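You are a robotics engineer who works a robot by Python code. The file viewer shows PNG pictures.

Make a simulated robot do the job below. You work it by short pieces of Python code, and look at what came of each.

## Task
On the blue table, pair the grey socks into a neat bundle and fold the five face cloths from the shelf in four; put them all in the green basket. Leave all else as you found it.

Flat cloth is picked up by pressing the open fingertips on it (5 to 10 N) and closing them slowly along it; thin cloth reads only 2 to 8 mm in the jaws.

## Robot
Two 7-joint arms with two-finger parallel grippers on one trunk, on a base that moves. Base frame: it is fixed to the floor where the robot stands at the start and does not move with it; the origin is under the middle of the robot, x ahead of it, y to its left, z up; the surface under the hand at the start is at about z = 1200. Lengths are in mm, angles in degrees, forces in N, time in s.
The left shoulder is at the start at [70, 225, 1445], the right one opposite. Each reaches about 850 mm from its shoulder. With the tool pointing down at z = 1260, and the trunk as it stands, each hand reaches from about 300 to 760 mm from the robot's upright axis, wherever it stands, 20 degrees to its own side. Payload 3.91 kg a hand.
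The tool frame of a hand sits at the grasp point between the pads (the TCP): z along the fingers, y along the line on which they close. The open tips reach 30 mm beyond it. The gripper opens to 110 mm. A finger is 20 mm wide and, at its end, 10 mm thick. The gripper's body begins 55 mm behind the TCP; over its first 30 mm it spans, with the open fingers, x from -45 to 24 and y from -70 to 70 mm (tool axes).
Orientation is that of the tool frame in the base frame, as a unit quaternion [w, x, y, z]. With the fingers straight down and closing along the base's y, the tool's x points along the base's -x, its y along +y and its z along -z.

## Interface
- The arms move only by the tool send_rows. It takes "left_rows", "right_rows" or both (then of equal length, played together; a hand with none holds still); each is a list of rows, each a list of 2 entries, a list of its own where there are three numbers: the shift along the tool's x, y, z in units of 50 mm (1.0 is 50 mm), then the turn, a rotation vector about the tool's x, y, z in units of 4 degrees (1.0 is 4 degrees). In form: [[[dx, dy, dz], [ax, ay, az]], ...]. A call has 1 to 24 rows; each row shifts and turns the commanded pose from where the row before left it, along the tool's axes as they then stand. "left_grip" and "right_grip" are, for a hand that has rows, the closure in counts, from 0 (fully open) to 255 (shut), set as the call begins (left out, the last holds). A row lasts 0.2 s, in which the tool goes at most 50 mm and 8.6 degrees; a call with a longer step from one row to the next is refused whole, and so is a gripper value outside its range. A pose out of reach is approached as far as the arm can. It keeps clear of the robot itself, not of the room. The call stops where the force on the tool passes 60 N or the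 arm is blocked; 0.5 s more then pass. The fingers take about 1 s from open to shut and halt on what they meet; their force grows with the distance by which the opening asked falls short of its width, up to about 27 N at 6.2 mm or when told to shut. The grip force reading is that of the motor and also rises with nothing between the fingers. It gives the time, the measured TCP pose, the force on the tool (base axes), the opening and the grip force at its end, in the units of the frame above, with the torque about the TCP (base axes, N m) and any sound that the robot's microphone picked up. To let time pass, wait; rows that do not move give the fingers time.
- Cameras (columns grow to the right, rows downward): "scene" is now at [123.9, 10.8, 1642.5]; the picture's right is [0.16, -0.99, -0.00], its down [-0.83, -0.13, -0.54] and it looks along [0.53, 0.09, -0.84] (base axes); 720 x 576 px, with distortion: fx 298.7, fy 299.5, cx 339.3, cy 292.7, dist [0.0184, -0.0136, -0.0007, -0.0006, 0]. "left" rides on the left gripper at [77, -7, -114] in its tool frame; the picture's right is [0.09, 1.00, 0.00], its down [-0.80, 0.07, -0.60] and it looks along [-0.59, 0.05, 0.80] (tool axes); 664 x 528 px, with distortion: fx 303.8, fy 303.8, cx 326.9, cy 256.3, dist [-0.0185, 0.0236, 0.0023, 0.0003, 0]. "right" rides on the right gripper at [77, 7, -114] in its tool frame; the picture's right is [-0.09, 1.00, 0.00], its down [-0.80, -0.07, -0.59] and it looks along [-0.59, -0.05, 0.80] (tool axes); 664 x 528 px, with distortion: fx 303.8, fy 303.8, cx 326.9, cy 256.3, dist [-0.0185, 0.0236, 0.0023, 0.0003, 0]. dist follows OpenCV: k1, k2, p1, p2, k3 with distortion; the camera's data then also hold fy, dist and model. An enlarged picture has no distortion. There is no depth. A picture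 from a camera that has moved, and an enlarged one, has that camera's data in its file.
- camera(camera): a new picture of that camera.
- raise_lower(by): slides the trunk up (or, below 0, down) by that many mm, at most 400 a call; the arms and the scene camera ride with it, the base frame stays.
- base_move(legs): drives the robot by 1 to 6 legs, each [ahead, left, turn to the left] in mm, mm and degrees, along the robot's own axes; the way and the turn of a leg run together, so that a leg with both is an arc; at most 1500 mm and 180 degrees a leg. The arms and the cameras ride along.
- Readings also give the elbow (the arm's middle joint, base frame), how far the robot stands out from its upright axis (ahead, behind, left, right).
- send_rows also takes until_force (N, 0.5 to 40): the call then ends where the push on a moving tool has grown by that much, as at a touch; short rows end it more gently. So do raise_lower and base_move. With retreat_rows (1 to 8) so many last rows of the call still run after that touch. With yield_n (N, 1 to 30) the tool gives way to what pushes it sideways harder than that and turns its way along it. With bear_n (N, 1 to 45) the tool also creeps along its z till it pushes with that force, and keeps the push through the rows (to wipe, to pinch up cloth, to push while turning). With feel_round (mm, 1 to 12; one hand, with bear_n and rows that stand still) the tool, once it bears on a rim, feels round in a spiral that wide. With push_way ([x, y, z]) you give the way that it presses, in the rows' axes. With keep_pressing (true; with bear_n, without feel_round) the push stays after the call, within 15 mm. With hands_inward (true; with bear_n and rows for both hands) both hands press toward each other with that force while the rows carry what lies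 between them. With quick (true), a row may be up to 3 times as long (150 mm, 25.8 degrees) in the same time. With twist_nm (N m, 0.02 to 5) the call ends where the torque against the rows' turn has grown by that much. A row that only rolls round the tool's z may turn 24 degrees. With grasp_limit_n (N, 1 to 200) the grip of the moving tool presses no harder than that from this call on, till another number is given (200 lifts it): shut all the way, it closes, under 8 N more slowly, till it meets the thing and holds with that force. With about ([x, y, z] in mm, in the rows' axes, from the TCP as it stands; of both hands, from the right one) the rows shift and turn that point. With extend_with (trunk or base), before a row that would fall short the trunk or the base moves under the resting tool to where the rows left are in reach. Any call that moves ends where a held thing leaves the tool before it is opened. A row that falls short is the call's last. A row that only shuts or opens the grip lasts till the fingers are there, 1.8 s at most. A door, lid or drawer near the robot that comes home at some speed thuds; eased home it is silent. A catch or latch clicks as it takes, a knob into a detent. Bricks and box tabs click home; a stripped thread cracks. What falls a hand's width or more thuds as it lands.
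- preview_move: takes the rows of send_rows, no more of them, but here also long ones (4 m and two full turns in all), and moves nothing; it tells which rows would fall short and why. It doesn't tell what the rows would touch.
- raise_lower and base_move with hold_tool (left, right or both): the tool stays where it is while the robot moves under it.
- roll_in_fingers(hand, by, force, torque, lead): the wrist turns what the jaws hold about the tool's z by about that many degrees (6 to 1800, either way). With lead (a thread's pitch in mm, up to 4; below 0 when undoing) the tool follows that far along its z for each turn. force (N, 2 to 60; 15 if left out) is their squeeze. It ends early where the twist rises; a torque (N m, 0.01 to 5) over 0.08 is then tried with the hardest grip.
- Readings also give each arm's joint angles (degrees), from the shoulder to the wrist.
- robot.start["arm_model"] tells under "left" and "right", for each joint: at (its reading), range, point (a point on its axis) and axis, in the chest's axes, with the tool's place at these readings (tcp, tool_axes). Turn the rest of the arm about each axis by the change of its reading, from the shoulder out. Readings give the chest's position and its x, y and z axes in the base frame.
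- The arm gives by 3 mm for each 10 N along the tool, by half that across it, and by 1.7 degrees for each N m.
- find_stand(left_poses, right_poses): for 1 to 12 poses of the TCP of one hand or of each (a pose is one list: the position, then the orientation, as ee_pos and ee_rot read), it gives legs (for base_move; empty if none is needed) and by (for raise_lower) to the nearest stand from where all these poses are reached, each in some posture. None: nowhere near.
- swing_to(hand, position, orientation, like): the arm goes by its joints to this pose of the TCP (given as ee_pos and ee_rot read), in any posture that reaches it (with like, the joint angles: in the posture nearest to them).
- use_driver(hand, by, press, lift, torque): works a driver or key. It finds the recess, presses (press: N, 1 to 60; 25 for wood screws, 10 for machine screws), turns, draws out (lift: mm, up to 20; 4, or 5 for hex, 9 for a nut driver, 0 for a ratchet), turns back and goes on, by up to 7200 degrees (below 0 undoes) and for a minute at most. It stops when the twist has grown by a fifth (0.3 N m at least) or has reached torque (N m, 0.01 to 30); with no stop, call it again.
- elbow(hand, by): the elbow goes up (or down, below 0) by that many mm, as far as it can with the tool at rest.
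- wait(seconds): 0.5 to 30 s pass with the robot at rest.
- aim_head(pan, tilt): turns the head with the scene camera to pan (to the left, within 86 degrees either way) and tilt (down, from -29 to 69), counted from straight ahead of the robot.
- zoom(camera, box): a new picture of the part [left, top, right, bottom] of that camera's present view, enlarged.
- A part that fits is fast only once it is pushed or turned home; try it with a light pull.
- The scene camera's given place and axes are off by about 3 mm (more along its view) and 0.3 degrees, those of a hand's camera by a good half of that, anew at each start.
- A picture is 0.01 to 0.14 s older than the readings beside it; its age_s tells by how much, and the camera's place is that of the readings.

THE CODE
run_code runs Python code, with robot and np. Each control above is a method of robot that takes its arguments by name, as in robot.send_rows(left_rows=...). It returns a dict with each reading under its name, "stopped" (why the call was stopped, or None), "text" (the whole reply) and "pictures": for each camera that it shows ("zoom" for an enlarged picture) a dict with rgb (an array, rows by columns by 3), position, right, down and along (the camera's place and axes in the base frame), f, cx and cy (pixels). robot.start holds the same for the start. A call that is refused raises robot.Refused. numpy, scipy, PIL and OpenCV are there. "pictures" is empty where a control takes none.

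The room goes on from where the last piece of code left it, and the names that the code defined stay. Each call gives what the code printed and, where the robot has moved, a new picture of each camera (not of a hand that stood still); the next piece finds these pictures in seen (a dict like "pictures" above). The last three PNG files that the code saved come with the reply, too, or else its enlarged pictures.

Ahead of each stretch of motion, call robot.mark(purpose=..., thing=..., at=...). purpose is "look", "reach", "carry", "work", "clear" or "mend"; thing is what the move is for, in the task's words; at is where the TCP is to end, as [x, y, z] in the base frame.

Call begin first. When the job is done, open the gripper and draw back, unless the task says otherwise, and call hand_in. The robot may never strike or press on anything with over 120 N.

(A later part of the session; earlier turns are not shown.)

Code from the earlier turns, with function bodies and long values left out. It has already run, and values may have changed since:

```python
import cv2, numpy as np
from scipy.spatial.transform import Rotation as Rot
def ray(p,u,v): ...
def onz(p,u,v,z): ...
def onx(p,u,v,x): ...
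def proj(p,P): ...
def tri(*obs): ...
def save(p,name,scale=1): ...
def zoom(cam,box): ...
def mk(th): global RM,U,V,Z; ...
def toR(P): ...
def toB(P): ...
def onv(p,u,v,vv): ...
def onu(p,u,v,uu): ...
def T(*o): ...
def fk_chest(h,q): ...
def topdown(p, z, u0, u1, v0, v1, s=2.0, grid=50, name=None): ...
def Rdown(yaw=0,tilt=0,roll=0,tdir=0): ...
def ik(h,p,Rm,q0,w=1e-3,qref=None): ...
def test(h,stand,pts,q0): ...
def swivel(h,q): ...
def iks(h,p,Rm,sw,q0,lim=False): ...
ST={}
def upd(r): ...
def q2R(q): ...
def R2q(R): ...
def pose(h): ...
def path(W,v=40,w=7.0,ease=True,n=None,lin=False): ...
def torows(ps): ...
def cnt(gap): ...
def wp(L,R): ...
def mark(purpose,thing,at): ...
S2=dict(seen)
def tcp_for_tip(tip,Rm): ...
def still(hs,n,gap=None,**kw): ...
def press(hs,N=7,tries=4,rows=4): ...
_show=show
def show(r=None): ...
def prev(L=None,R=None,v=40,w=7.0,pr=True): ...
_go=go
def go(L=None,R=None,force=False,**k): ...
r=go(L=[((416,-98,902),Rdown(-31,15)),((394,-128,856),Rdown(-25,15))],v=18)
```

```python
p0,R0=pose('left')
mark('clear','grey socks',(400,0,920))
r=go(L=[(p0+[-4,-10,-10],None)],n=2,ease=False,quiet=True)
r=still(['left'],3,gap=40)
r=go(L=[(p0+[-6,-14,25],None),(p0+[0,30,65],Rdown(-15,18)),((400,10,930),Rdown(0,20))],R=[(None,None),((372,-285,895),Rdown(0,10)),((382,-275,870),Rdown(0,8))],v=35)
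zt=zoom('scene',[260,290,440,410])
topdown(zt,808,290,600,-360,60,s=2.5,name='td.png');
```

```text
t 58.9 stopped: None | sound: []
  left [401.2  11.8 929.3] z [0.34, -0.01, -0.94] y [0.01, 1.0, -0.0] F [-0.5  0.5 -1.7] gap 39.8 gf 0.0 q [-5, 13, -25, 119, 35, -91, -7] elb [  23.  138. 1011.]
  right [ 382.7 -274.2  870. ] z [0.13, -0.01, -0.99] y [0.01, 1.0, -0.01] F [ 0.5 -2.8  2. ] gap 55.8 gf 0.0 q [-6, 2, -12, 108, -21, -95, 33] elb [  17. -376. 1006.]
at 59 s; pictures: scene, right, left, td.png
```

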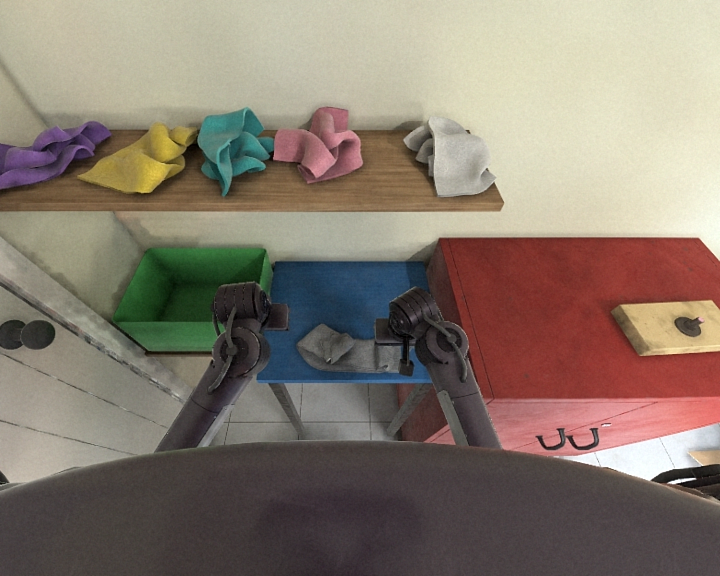

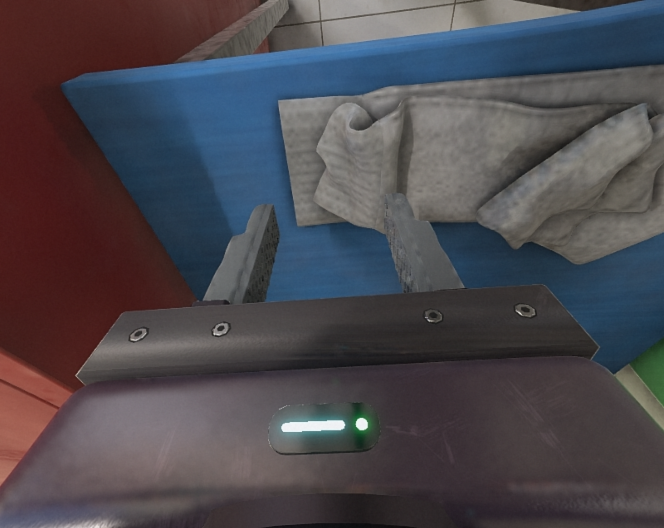

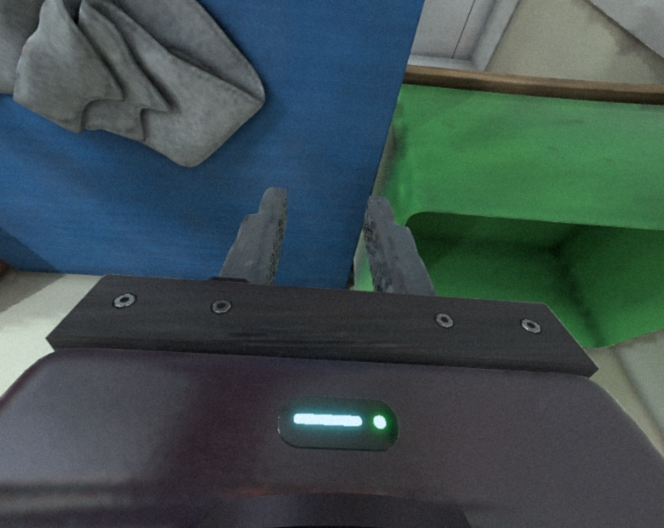

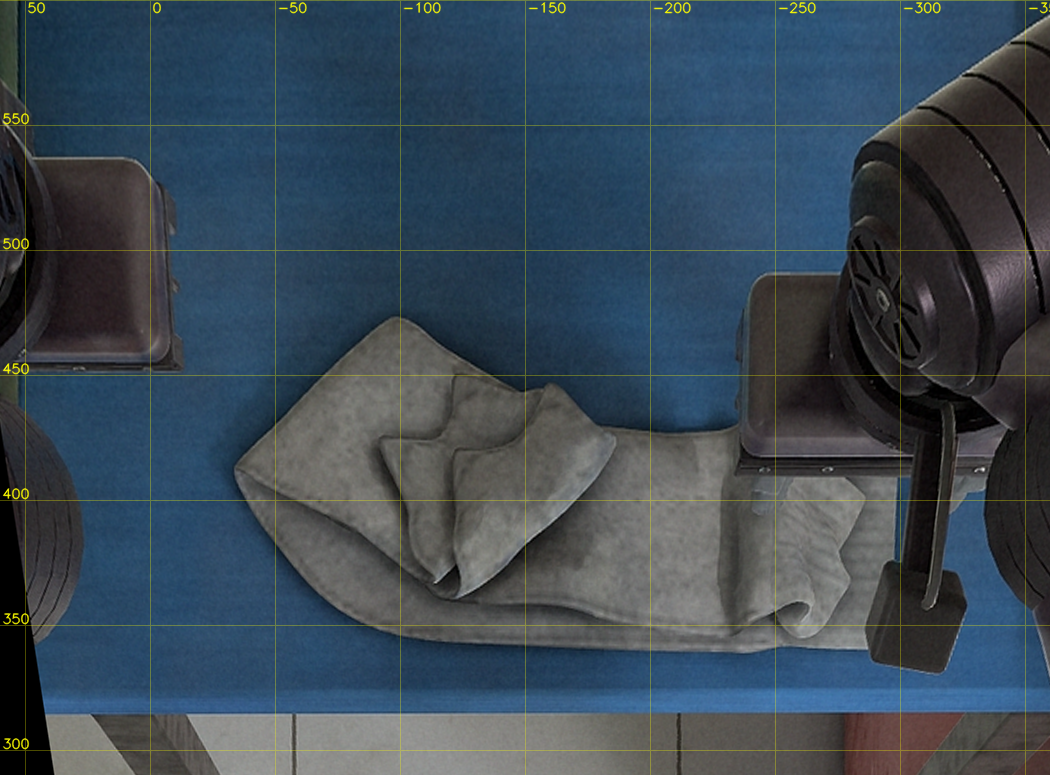

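```python
RR=Rdown(0,8)
pR=tcp_for_tip((384,-270,805),RR)
mark('reach','cuffs of both grey socks',pR)
r=go(R=[(pR-5*RR[:,2],RR)],gr=46,v=15,quiet=True)
r=press(['right'],8); show(r)
r=still(['right'],6,gap=0,bear_n=8); show(r)
zt=zoom('scene',[260,290,440,410])
```

```text
t 61.0 stopped: None | sound: []
  left [400.7  11.6 929.5] z [0.34, -0.01, -0.94] y [0.01, 1.0, -0.0] F [-0.5  0.5 -1.6] gap 39.8 gf 0.0 q [-5, 13, -26, 118, 35, -91, -7] elb [  24.  138. 1011.]
  right [ 379.3 -269.9  836.9] z [0.14, 0.0, -0.99] y [-0.0, 1.0, 0.0] F [-1.5 -0.8  6.9] gap 45.9 gf 0.0 q [-7, 4, -14, 104, -20, -88, 35] elb [  14. -387. 1006.]
t 63.5 stopped: None | sound: []
  left [400.8  11.8 929.4] z [0.34, -0.01, -0.94] y [0.01, 1.0, -0.0] F [-0.4  0.3 -1.6] gap 39.8 gf 0.1 q [-4, 13, -26, 118, 35, -91, -7] elb [  24.  138. 1011.]
  right [ 379.7 -269.5  836.1] z [0.14, 0.01, -0.99] y [-0.01, 1.0, 0.01] F [-0.9  0.3  6. ] gap 3.1 gf 27.3 q [-7, 4, -14, 104, -20, -88, 34] elb [  14. -386. 1006.]
at 64 s; pictures: scene, right, 102_zoom.png
```

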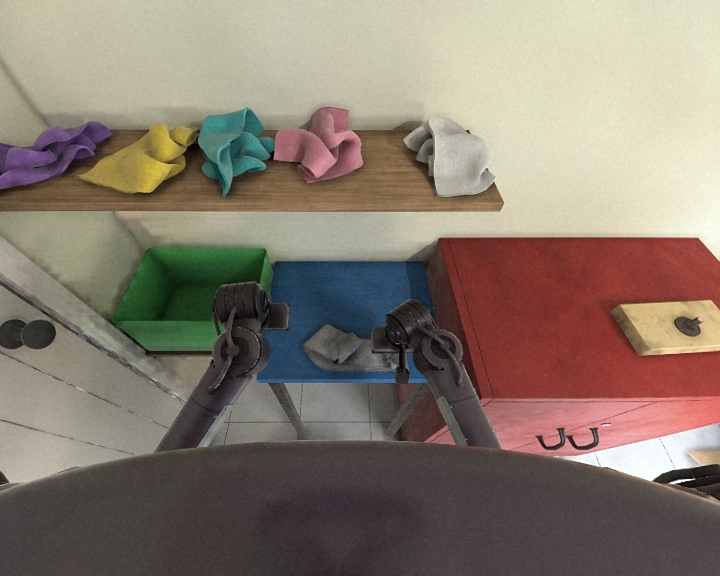

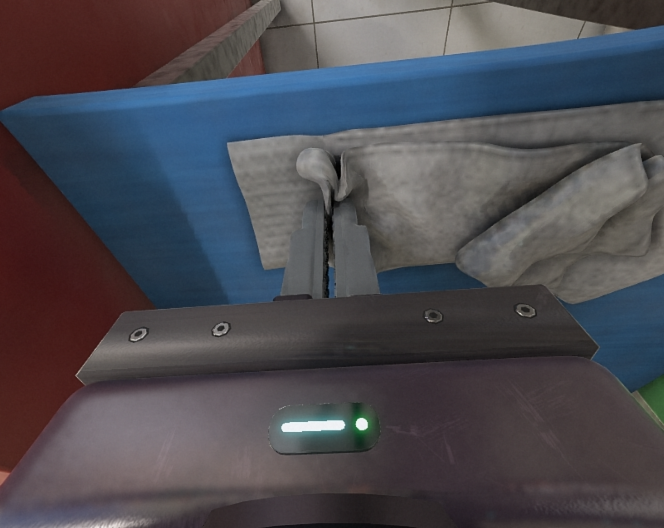

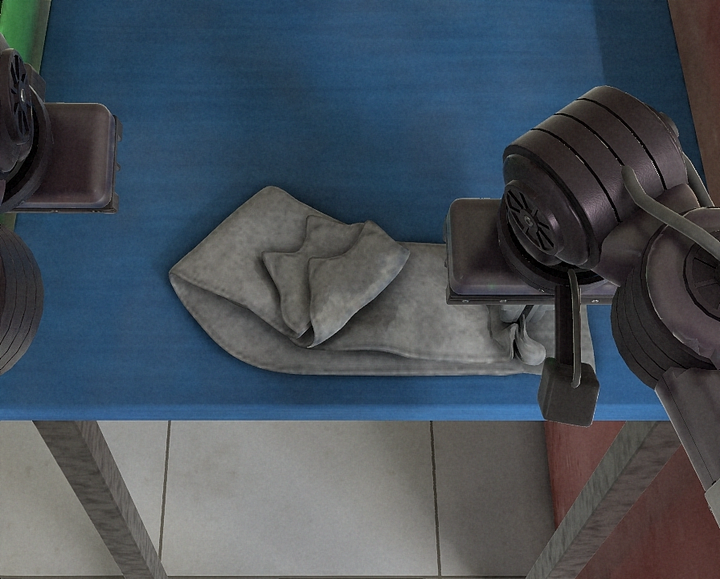

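```python
def lean(Rm,deg,tdir):
    ax=np.array([np.sin(np.radians(tdir)),-np.cos(np.radians(tdir)),0]); return Rot.from_rotvec(ax*np.radians(deg)).as_matrix()@Rm
RR=lean(Rdown(0,5),2.5,90)
pR=tcp_for_tip((383,-277,806),RR)
mark('mend','cuffs of both grey socks',pR)
p0,_=pose('right')
r=go(R=[(p0+[0,-4,9],None)],n=2,ease=False,quiet=True)
r=go(R=[(pR+[0,0,6],RR)],gr=58,n=4,ease=False,quiet=True)
r=press(['right'],10); show(r)
```

```text
t 66.4 stopped: None | sound: []
  left [400.6  11.7 929.4] z [0.34, -0.01, -0.94] y [0.01, 1.0, -0.0] F [-0.6  0.6 -1.6] gap 39.8 gf 0.0 q [-5, 13, -25, 118, 35, -91, -7] elb [  24.  138. 1011.]
  right [ 381.  -277.3  834.2] z [0.09, 0.04, -1.0] y [0.0, 1.0, 0.04] F [-0.8 -0.5  8. ] gap 58.1 gf 0.6 q [-6, -1, -9, 102, -21, -91, 30] elb [  16. -364. 1006.]
at 66 s; pictures: scene, right
```

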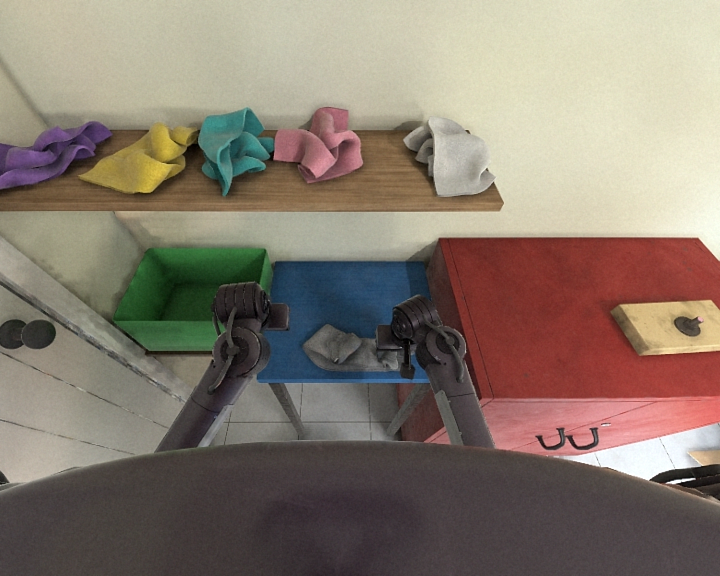

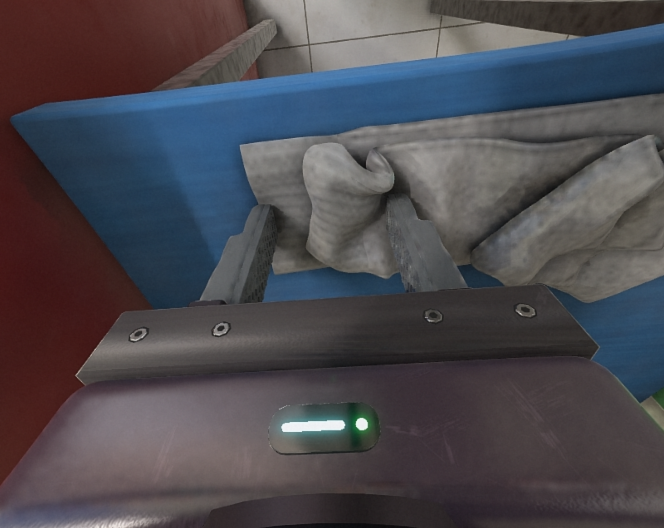

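```python
r=still(['right'],6,gap=0,bear_n=10); show(r); print(r['text'][-700:])
zt=zoom('scene',[260,290,440,410])
topdown(zt,808,290,600,-360,60,s=2.5,name='td.png');
```

```text
t 68.8 stopped: None | sound: []
  left [400.9  11.9 929.3] z [0.34, -0.01, -0.94] y [0.01, 1.0, -0.0] F [-0.2  0.4 -1.5] gap 39.8 gf 0.0 q [-4, 13, -25, 118, 35, -91, -7] elb [  24.  138. 1011.]
  right [ 382.2 -277.2  834. ] z [0.1, 0.04, -0.99] y [0.0, 1.0, 0.04] F [-1.  -0.3 10.2] gap 8.2 gf 6.3 q [-6, -1, -9, 102, -21, -90, 30] elb [  15. -364. 1006.]
0, 1011.0]
right_ee_pos: [344.4, -322.9, 834.0]
right_ee_rot: [0.049, 0.064, 0.997, 0.017]
right_force: [-1.0, -0.2, 10.2]
right_mean force: [-1.31, 0.53, 9.97]
right_wrist_torque: [0.06, 0.06, 0.07]
right_finger_gap: 8.2
right_grip_force: 6.3
right_joint angles: [-6.5, -0.6, -8.6, 102.4, -21.1, -90.2, 29.8]
right_elbow: [-31.0, -363.0, 1006.0]
right joints allow a turn about the tool's z of: [230.0, -250.0]
trunk travel left (down, up): [-801.0, 139.0]
robot x, y, heading: [-60.6, -140.9, -7.3]
stands out: [460.0, 260.0, 350.0, 280.0]
chest position: [-56.5, -138.9, 1305.7]
chest axes: [[0.9922, -0.1245, -0.0017], [0.1245, 0.9922, -0.0006], [0.0017, 0.0004, 1.0]]
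head pan, tilt: [0.1, 54.9]
at 69 s; pictures: scene, right, td.png
```

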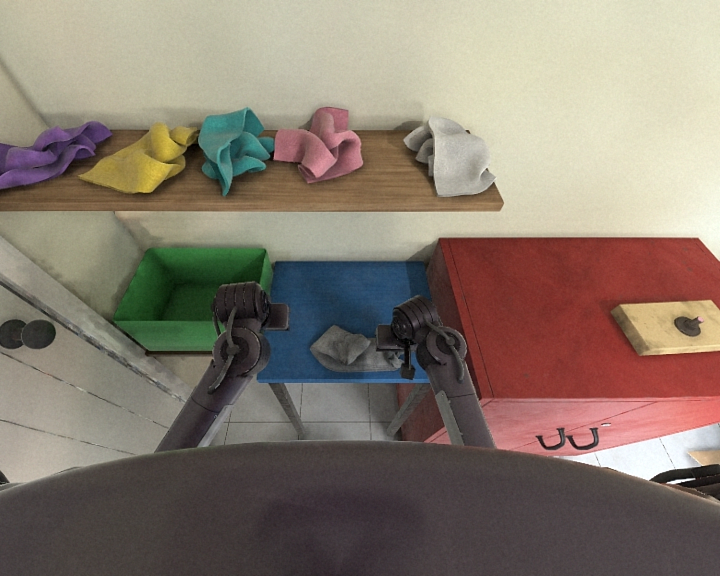

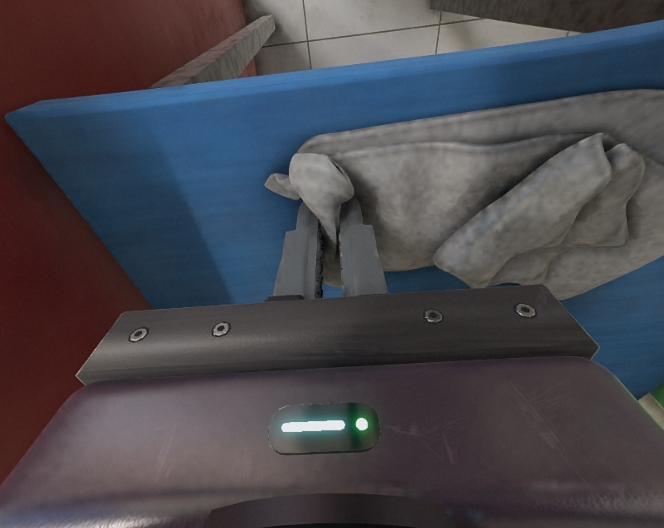

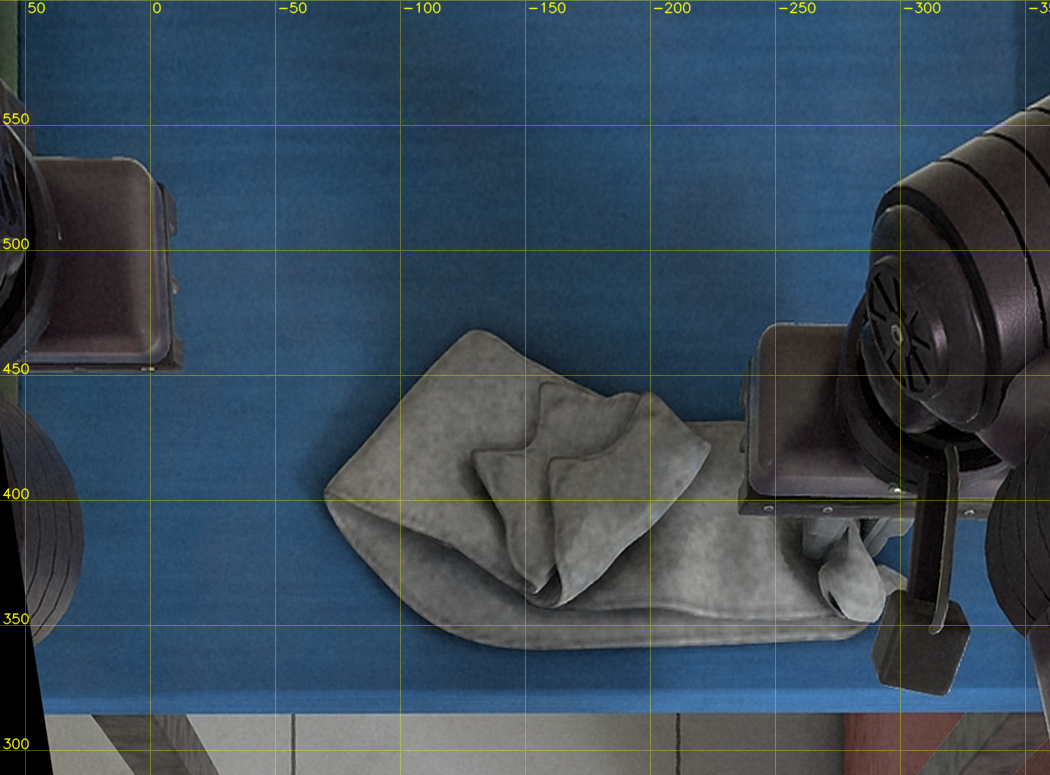

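```python
mark('work','fold the cuffs of the grey socks',(398,-135,858))
r=go(R=[((383,-262,874),Rdown(0,10)),((385,-212,908),Rdown(0,16)),((391,-162,895),Rdown(-3,16)),((396,-130,858),Rdown(-5,14))],v=18)
zt=zoom('scene',[260,290,440,410])
```

```text
t 71.9 stopped: None | sound: []
  left [400.9  11.9 929.4] z [0.34, -0.01, -0.94] y [0.01, 1.0, -0.0] F [-0.   0.3 -1.6] gap 39.8 gf 0.0 q [-5, 13, -26, 119, 36, -91, -7] elb [  23.  139. 1011.]
  right [ 395.7 -129.8  853.5] z [0.24, -0.0, -0.97] y [0.08, 1.0, 0.02] F [ 1.4 -1.3  1.6] gap 7.8 gf 6.1 q [9, 5, -43, 94, -9, -88, 57] elb [  93. -382. 1012.]
  !! right off by 4.5
at 72 s; pictures: scene, right, 115_zoom.png
```

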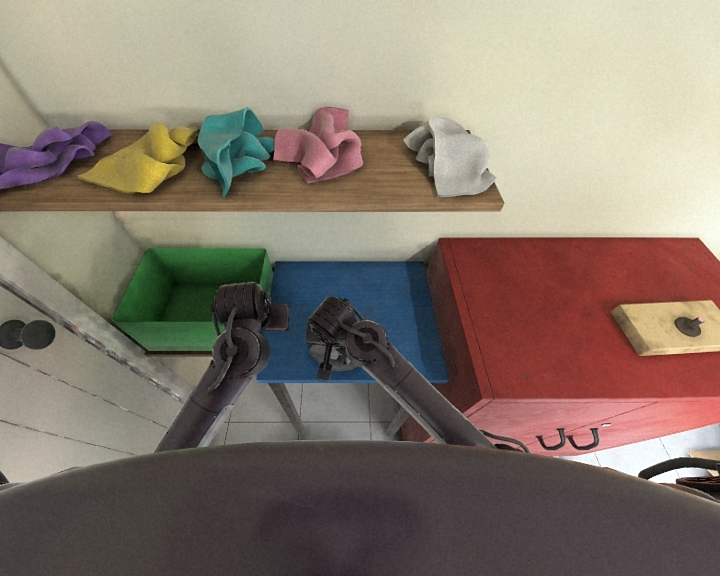

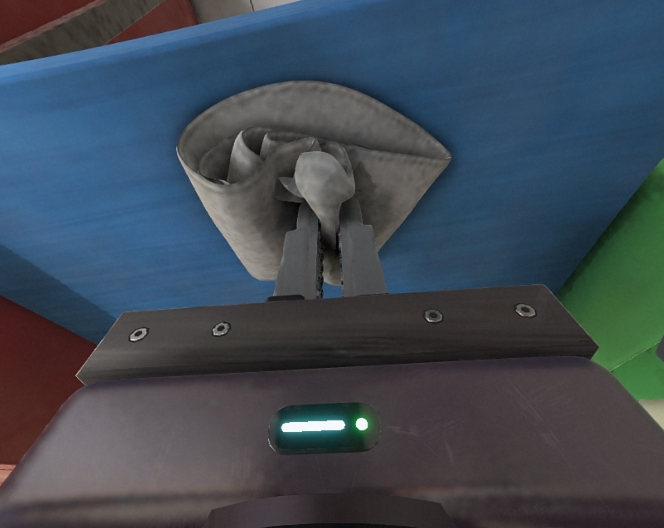

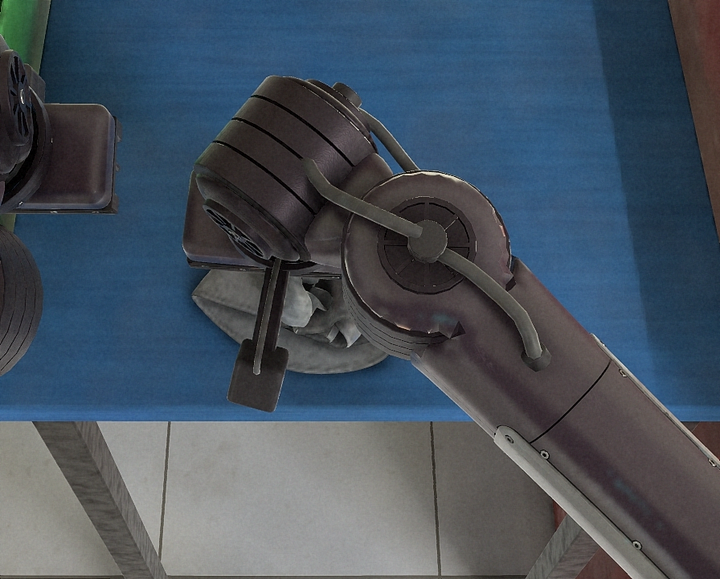

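```python
r=go(R=[((394,-120,848),Rdown(-5,14))],n=2,ease=False,quiet=True)
mark('clear','sock bundle',(380,-300,930))
r=still(['right'],3,gap=40)
r=go(R=[((390,-116,885),None),((385,-190,920),Rdown(0,18)),((380,-300,930),Rdown(0,20))],v=35)
zt=zoom('scene',[280,300,400,396])
topdown(zt,815,290,520,-260,-20,s=3.5,name='td.png');save(zt,'a.png')
```

```text
t 76.3 stopped: None | sound: []
  left [401.   11.4 929.4] z [0.34, -0.01, -0.94] y [0.01, 1.0, -0.0] F [ 0.   0.7 -1.3] gap 39.8 gf 0.0 q [-5, 13, -26, 118, 35, -91, -7] elb [  24.  138. 1011.]
  right [ 381.  -302.1  929.7] z [0.34, -0.0, -0.94] y [-0.0, 1.0, -0.01] F [-1.7  1.6 -0.7] gap 40.1 gf 0.0 q [-12, 8, -11, 123, -16, -90, 29] elb [ -14. -406. 1011.]
at 76 s; pictures: scene, right, td.png, a.png
```

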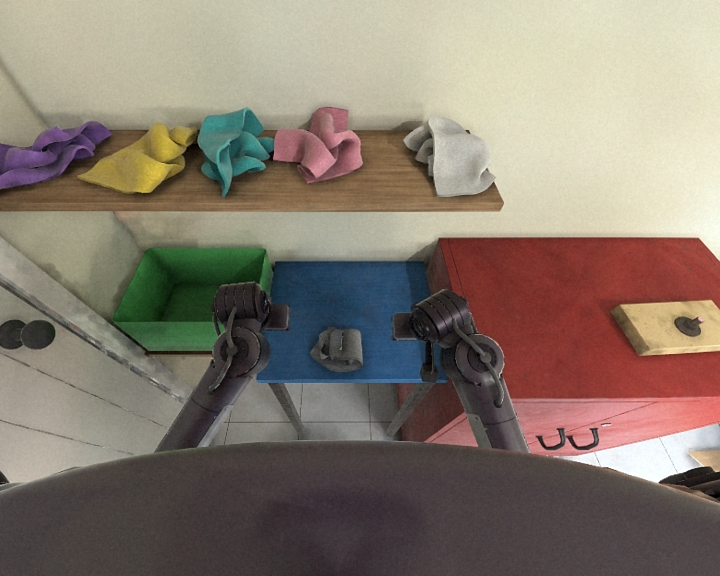

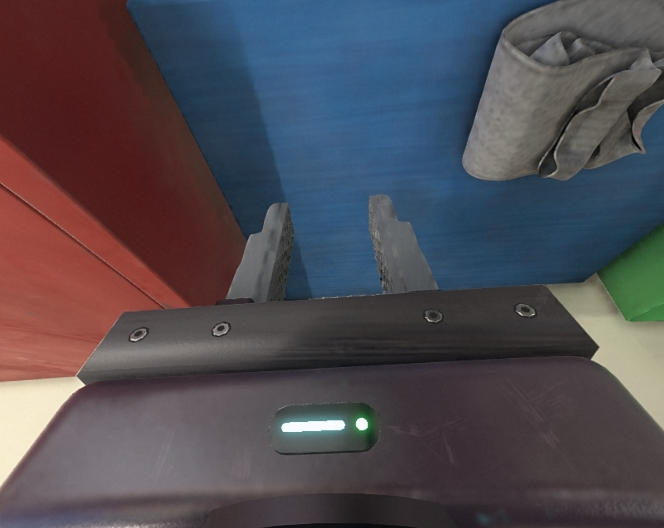

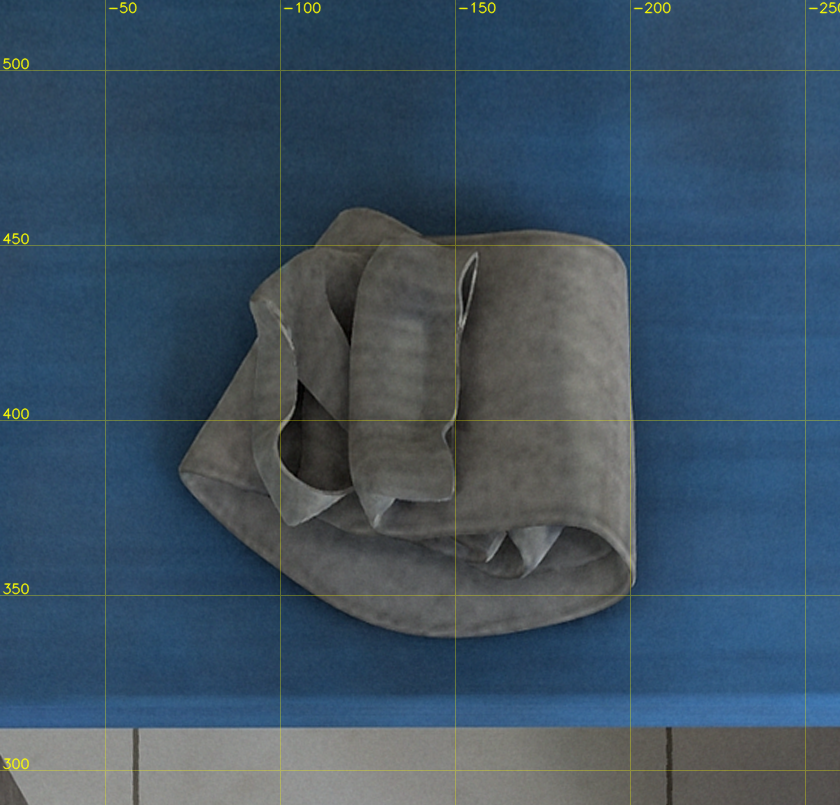

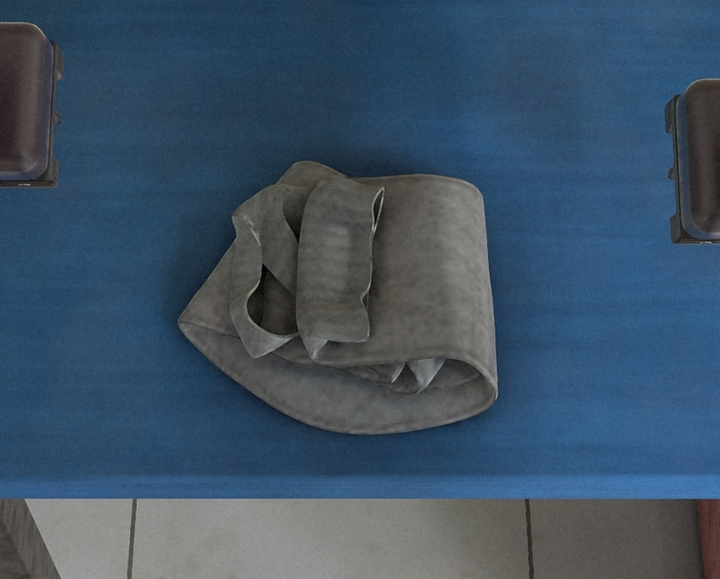

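```python
sc=seen['scene']
zb=zoom('scene',[100,190,290,342]); save(zb,'a.png')
print('shelf lower edge',toR(onu(sc,300,211,472)))
BOX={'shelf':((472,-401,1175),(698,421,1200)),'table':((320,-405,770),(698,57,800)),'cab':((256,-1300,0),(698,-435,882)),
 'wall':((698,-2000,0),(900,900,2500)),'lwall':((-500,421,0),(900,600,2500)),'frame':((380,403,0),(460,430,2100)),'knob':((283,355,1045),(343,421,1108)),
 'bF':((450,66,690),(457,419,857)),'bB':((687,66,690),(695,419,857)),'bR':((450,66,690),(695,73,857)),'bL':((450,413,690),(695,420,857)),'bfloor':((436,58,670),(695,420,703))}
def dbox(P,b):
    lo,hi=np.array(b[0]),np.array(b[1]); d=np.maximum(lo-P,P-hi)
    return np.linalg.norm(np.maximum(d,0),axis=-1)+np.minimum(d.max(-1),0)
def handpts(h,gap):
    s=-7 if h=='left' else 7
    out={}
    out['fing']=[(x,sg*(gap/2+y),z,0) for x in(-10,10) for sg in(-1,1) for y,z in((0,30),(10,30),(14,0),(18,-30),(18,-55))]
    out['body']=[(x,y,z,0) for x in(-45,-10,24) for y in(-72,-36,0,36,72) for z in(-55,-85,-110)]
    out['cam']=[(80,s,-118,24),(45,0,-130,10)]
    out['wrist']=[(0,0,-140,42),(0,0,-190,56)]
    return {k:np.array(v,float) for k,v in out.items()}
def chest(): return toR(ST['chest position'])
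def clear(L=None,R=None,gap=60,dz=0,start=None,thr=25,verbose=False):
    sv=dict(ST)
    if start:
        for h,(p,Rm) in start.items(): ST[h+'_ee_pos']=toB(p); ST[h+'_ee_rot']=R2q(RM@Rm)
    pa=path(wp(L,R),30,7,False); ST.update(sv); c=chest()+[0,0,dz]
    for h in pa:
        q=np.array(ST[h+'_joint angles'],float); best={}; emax=0; qs=[]
        hp=handpts(h,gap)
        for i,(p,Rm) in enumerate(pa[h]):
            qr=q.copy(); qr[4]*=.8
            q,e=ik(h,p-c,Rm,q,w=.03,qref=qr); emax=max(emax,e); qs.append(q)
            _,_,j,_=fk_chest(h,q); j=j+c
            parts={k:(v[:,:3]@Rm.T+p,v[:,3]) for k,v in hp.items()}
            t=np.linspace(0,1,8)[:,None]
            parts['fore']=(j[3]*(1-t)+j[4]*t,np.r_[58,45,40,38,38,38,45,55]); parts['upper']=(j[2]*(1-t)+j[3]*t,np.full(8,55))
            for k,(P,rad) in parts.items():
                for bn,b in BOX.items():
                    d=(dbox(P,b)-rad).min()
                    if d<best.get((k,bn),(1e9,))[0]: best[(k,bn)]=(round(d),i)
        qs=np.array(qs)
        print(h,'ikerr %.1f'%emax,'N',len(qs),'j4min %.0f j4max %.0f j6min %.0f'%(qs[:,3].min(),qs[:,3].max(),qs[:,5].min()),'end',q.round(0),{k:v for k,v in best.items() if v[0]<thr})
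Rp=Rdown(0,10); pP=tcp_for_tip((396,-148,803),Rp)
clear(L=[((392,-100,915),Rdown(0,16)),(pP+[0,0,55],Rp),(pP,Rp),(pP+[0,10,80],Rdown(0,16)),((450,60,930),Rdown(30,18)),((570,220,912),Rdown(75,15))],gap=110)
clear(L=[((590,345,760),Rdown(90,12,tdir=20))],dz=-125,start={'left':((570,220,787),Rdown(75,15))},gap=70)
```

```text
shelf lower edge [ 472.   -80.6 1183.2]
left ikerr 0.0 N 25 j4min 73 j4max 118 j6min -96 end [ 28.   3.  17.  73.  11. -86.  47.] {('fing', 'table'): (7, 8), ('fing', 'bF'): (22, 21), ('wrist', 'shelf'): (15, 21)}
left ikerr 0.0 N 6 j4min 42 j4max 70 j6min -85 end [ 44.  14.  23.  42.  20. -74.  44.] {('fing', 'bfloor'): (18, 5), ('body', 'bF'): (18, 0)}
at 76 s; pictures: a.png
```

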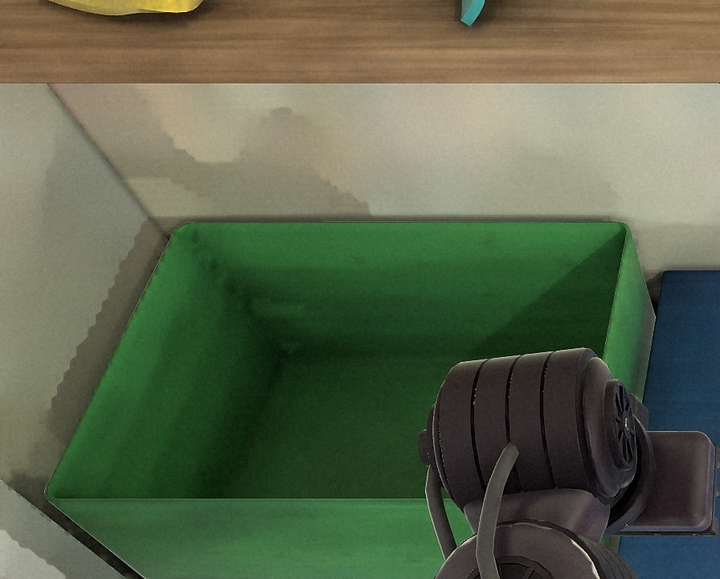

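```python
zl=zoom('left',[360,40,664,380]); save(zl,'b.png')
print('rim FL',T((zb,46,497),(S2['left'],660,311)))
for z in (850,855): print(z,[toR(onz(zb,u,v,z)) for u,v in[(46,497),(183,223),(625,222)]])
print('floor back-left',toR(onu(zb,283,357,686)))
pl=robot.camera(camera='left')['pictures']['left']
print('floor back right',toR(onu(pl,556,248,686)))
print('rim FR',toR(onz(pl,408,213,853)))
```

```text
rim FL (array([440. , 400.6, 876.2]), [1.7, 1.7])
850 [array([456.5, 422.8, 850. ]), array([701.8, 422.4, 850. ]), array([703.7,  77.1, 850. ])]
855 [array([453.7, 418.5, 855. ]), array([697.1, 418.1, 855. ]), array([699. ,  75.4, 855. ])]
floor back-left [686.  408.4 695.9]
floor back right [686.  420.3 696.2]
rim FR [461.1  74.8 853. ]
at 76 s; pictures: b.png
```

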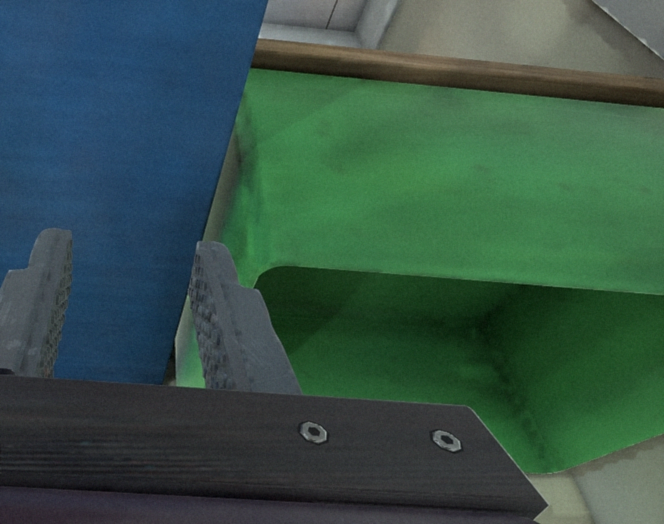

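```python
for k in('bF','bB','bR','bL'): BOX[k]=(BOX[k][0],BOX[k][1][:2]+(861,))
BOX['bfloor']=((436,58,670),(695,420,698)); BOX['shelf']=((472,-401,1180),(698,421,1200))
Rp=Rdown(0,10); pP=tcp_for_tip((397,-150,803),Rp)
mark('reach','sock bundle',pP)
r=go(L=[((392,-95,915),Rdown(0,17)),(pP+[-4,0,55],Rdown(0,13)),(pP+[-1,0,8],Rp)],R=[((390,-310,1000),Rdown(0,33)),((398,-318,1050),Rdown(0,42)),((400,-320,1080),Rdown(0,45))],gl=110,v=32)
r=press(['left'],5); show(r)
```

```text
t 79.0 stopped: None | sound: []
  left [ 392.  -150.4  840.9] z [0.18, 0.0, -0.98] y [-0.0, 1.0, 0.0] F [-0.6 -0.1 -0.1] gap 109.8 gf 0.0 q [8, 1, -46, 91, 34, -88, 13] elb [  85.   71. 1010.]
  right [ 399.8 -321.4 1079.7] z [0.71, -0.0, -0.71] y [0.0, 1.0, 0.0] F [ 0.7 -0.  -0.9] gap 40.1 gf 0.1 q [-11, 17, -9, 143, -17, -85, 36] elb [  -5. -454. 1019.]
t 80.0 stopped: None | sound: []
  left [ 392.7 -150.7  838.4] z [0.18, 0.01, -0.98] y [-0.01, 1.0, 0.01] F [-2.3 -0.2  4.4] gap 109.8 gf 0.2 q [8, 1, -46, 90, 34, -88, 13] elb [  86.   70. 1010.]
  right [ 399.4 -321.5 1079.8] z [0.71, -0.0, -0.71] y [0.0, 1.0, 0.0] F [ 0.7 -0.  -1. ] gap 40.1 gf 0.1 q [-11, 17, -9, 143, -17, -85, 36] elb [  -5. -454. 1019.]
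at 80 s; pictures: scene, right, left
```

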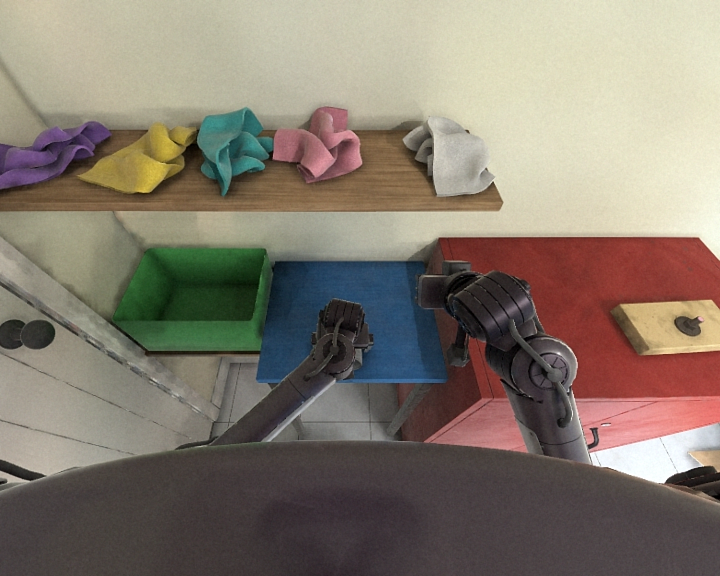

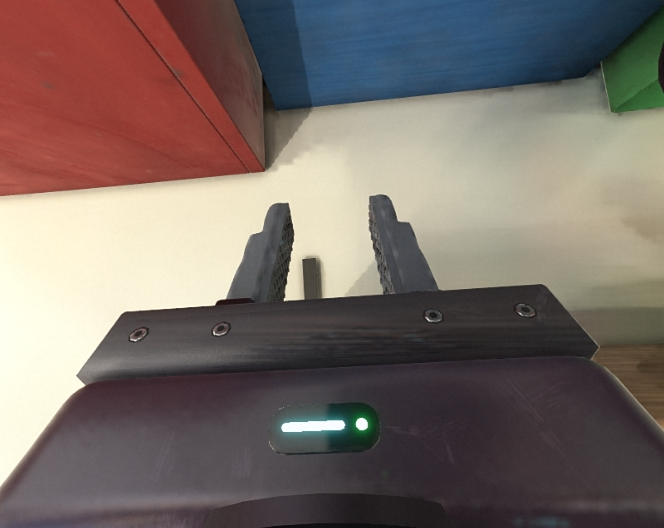

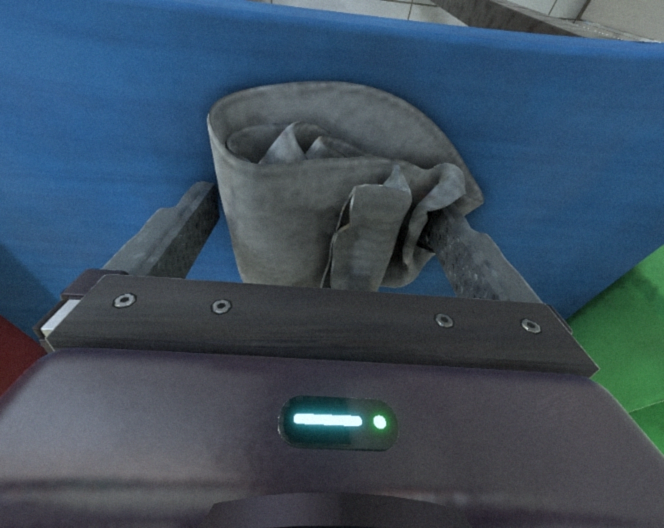

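```python
print('bracket',toR(onu(seen['right'],311,258,690)))
r=still(['left'],5,gap=30,bear_n=4); show(r)
p0,R0=pose('left')
mark('carry','sock bundle to the green basket',(590,345,760))
r=go(L=[(p0+[0,8,45],Rdown(0,13)),(p0+[8,45,85],Rdown(6,17))],v=25)
zt=zoom('scene',[240,280,400,408])
```

```text
bracket [ 690.  -361.3 1042.8]
t 82.2 stopped: None | sound: []
  left [ 393.6 -150.1  839. ] z [0.18, 0.0, -0.98] y [-0.01, 1.0, 0.0] F [-0.3  1.4  4.4] gap 32.0 gf 6.9 q [8, 1, -46, 90, 33, -88, 13] elb [  85.   69. 1010.]
  right [ 399.5 -321.  1079.9] z [0.71, -0.0, -0.71] y [0.0, 1.0, 0.0] F [ 0.7  0.1 -1. ] gap 40.1 gf 0.0 q [-11, 17, -9, 143, -17, -85, 36] elb [  -5. -454. 1019.]
t 83.8 stopped: None | sound: []
  left [ 400.8 -104.6  921.7] z [0.29, -0.0, -0.96] y [-0.1, 0.99, -0.03] F [ 0.1  0.3 -1.3] gap 31.3 gf 5.1 q [11, 12, -48, 108, 38, -96, 18] elb [  99.  129. 1017.]
  right [ 399.9 -321.  1079.7] z [0.71, -0.0, -0.71] y [0.0, 1.0, 0.0] F [0.1 1.7 0.5] gap 40.1 gf 0.1 q [-11, 17, -9, 143, -17, -85, 36] elb [  -6. -454. 1019.]
at 84 s; pictures: scene, left, 134_zoom.png
```

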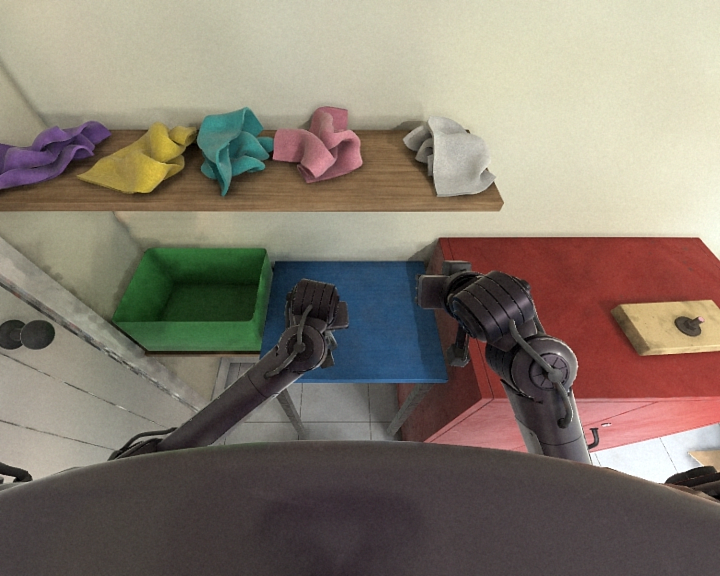

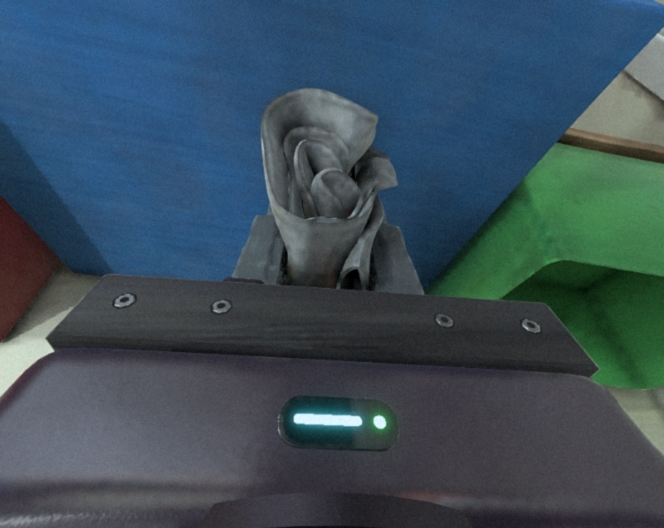

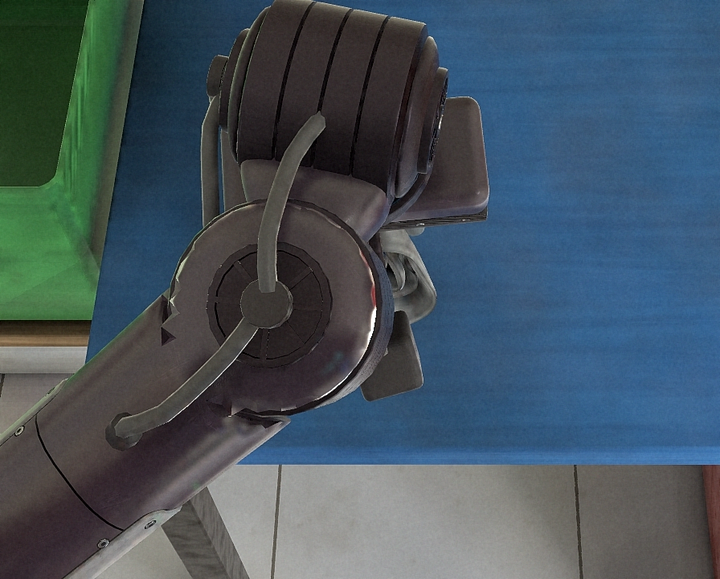

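```python
BOX['brR']=((520,-375,1160),(698,-347,1180));BOX['brL']=((520,367,1160),(698,395,1180))
Rb=Rdown(90,14,tdir=15)
clear(L=[((612,343,750),Rb)],dz=-130,start={'left':((590,235,790),Rdown(75,17))},gap=70)
r=go(L=[((455,50,945),Rdown(30,20)),((530,165,932),Rdown(55,19)),((590,235,920),Rdown(75,17))],v=38)
r=upd(robot.raise_lower(by=-130)); show(r)
```

```text
left ikerr 0.0 N 5 j4min 33 j4max 67 j6min -83 end [ 49.  15.  24.  33.  16. -68.  47.] {('fing', 'bB'): (24, 4), ('fing', 'bfloor'): (12, 4), ('body', 'bB'): (18, 4)}
t 88.4 stopped: None | sound: []
  left [589.5 234.5 920.2] z [0.29, -0.0, -0.96] y [-0.92, 0.26, -0.28] F [-0.3  0.5 -1.6] gap 30.6 gf 3.3 q [36, 0, 19, 66, 42, -82, 15] elb [ 220.   88. 1073.]
  right [ 399.9 -320.2 1079.9] z [0.71, -0.0, -0.71] y [0.0, 1.0, -0.0] F [-0.9  2.   0.7] gap 40.1 gf 0.0 q [-11, 17, -9, 143, -17, -85, 36] elb [  -6. -454. 1019.]
t 90.6 stopped: None | sound: []
  left [589.6 234.2 790.4] z [0.29, -0.0, -0.96] y [-0.92, 0.26, -0.28] F [-0.   0.8 -1.8] gap 30.6 gf 2.7 q [36, 0, 19, 65, 44, -81, 14] elb [222.  87. 945.]
  right [ 399.4 -319.7  951. ] z [0.71, -0.0, -0.71] y [0.0, 1.0, 0.0] F [-0.3  1.7 -0.8] gap 40.1 gf 0.1 q [-11, 17, -9, 143, -17, -85, 36] elb [  -6. -453.  889.]
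at 91 s; pictures: scene, right, left
```

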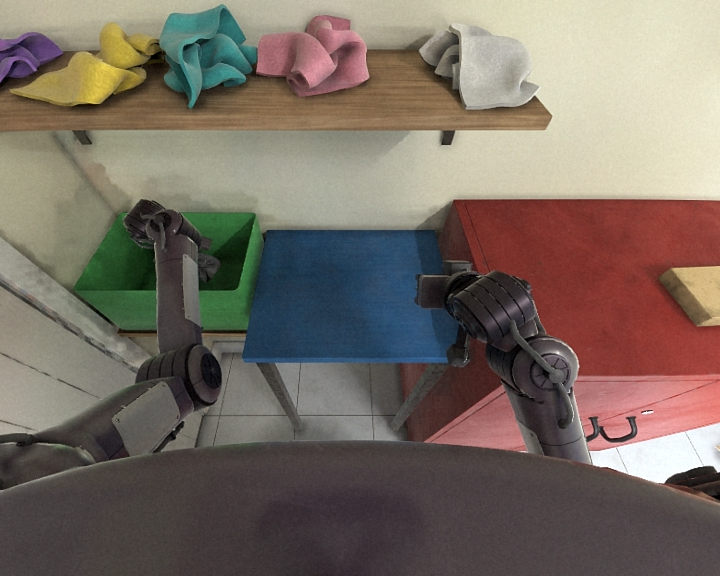

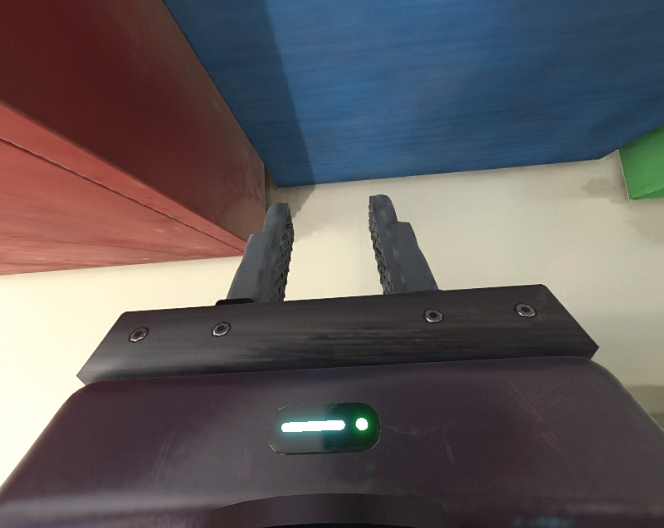

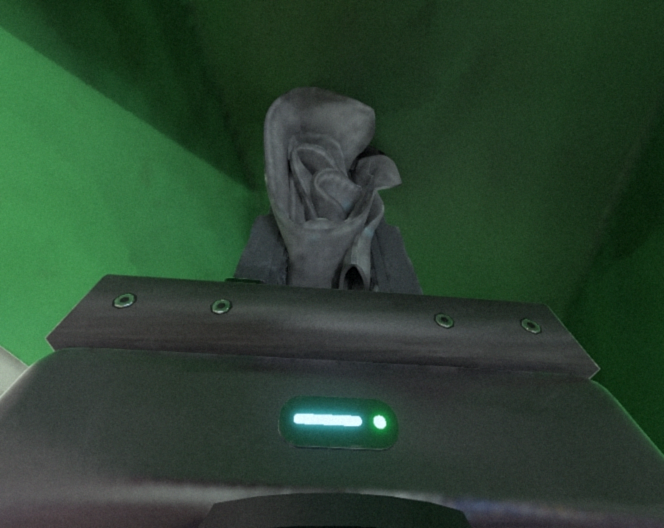

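```python
zS3={}
zS3['purple']=zoom('scene',[0,10,110,98])
zS3['yellow']=zoom('scene',[0,0,170,136])
zS3['teal']=zoom('scene',[135,0,285,120])
zS3['pink']=zoom('scene',[240,0,390,120])
zS3['white']=zoom('scene',[405,5,555,125])
r=go(L=[((610,325,775),Rdown(87,14,tdir=12)),((614,342,742),Rb)],v=25)
mark('clear','sock bundle',(590,300,830))
r=still(['left'],3,gap=66)
r=go(L=[((604,338,800),None),((575,290,850),Rdown(70,18))],v=30)
save(zS3['pink'],'a.png');save(zS3['white'],'b.png');save(zS3['teal'],'c.png')
```

```text
t 92.8 stopped: None | sound: []
  left [613.4 342.3 741.3] z [0.23, 0.06, -0.97] y [-0.97, 0.0, -0.23] F [-0.3  1.   0.2] gap 30.6 gf 2.7 q [54, 13, 31, 27, 31, -62, 29] elb [ 274.  156. 1018.]
  right [ 399.6 -319.5  950.2] z [0.71, -0.0, -0.71] y [0.0, 1.0, -0.0] F [-0.4  2.  -1.7] gap 40.1 gf 0.0 q [-11, 17, -9, 143, -17, -85, 36] elb [  -6. -454.  889.]
t 96.7 stopped: None | sound: []
  left [574.5 290.9 850.1] z [0.31, -0.0, -0.95] y [-0.89, 0.34, -0.29] F [ 0.3  0.5 -1.5] gap 65.6 gf 0.1 q [37, 8, 18, 71, 44, -92, 6] elb [222. 126. 950.]
  right [ 399.7 -319.7  950.2] z [0.71, -0.0, -0.71] y [0.0, 1.0, -0.0] F [-0.3  2.  -1.2] gap 40.1 gf 0.1 q [-11, 17, -9, 143, -17, -85, 36] elb [  -6. -454.  889.]
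at 97 s; pictures: scene, left, a.png, b.png, c.png
```

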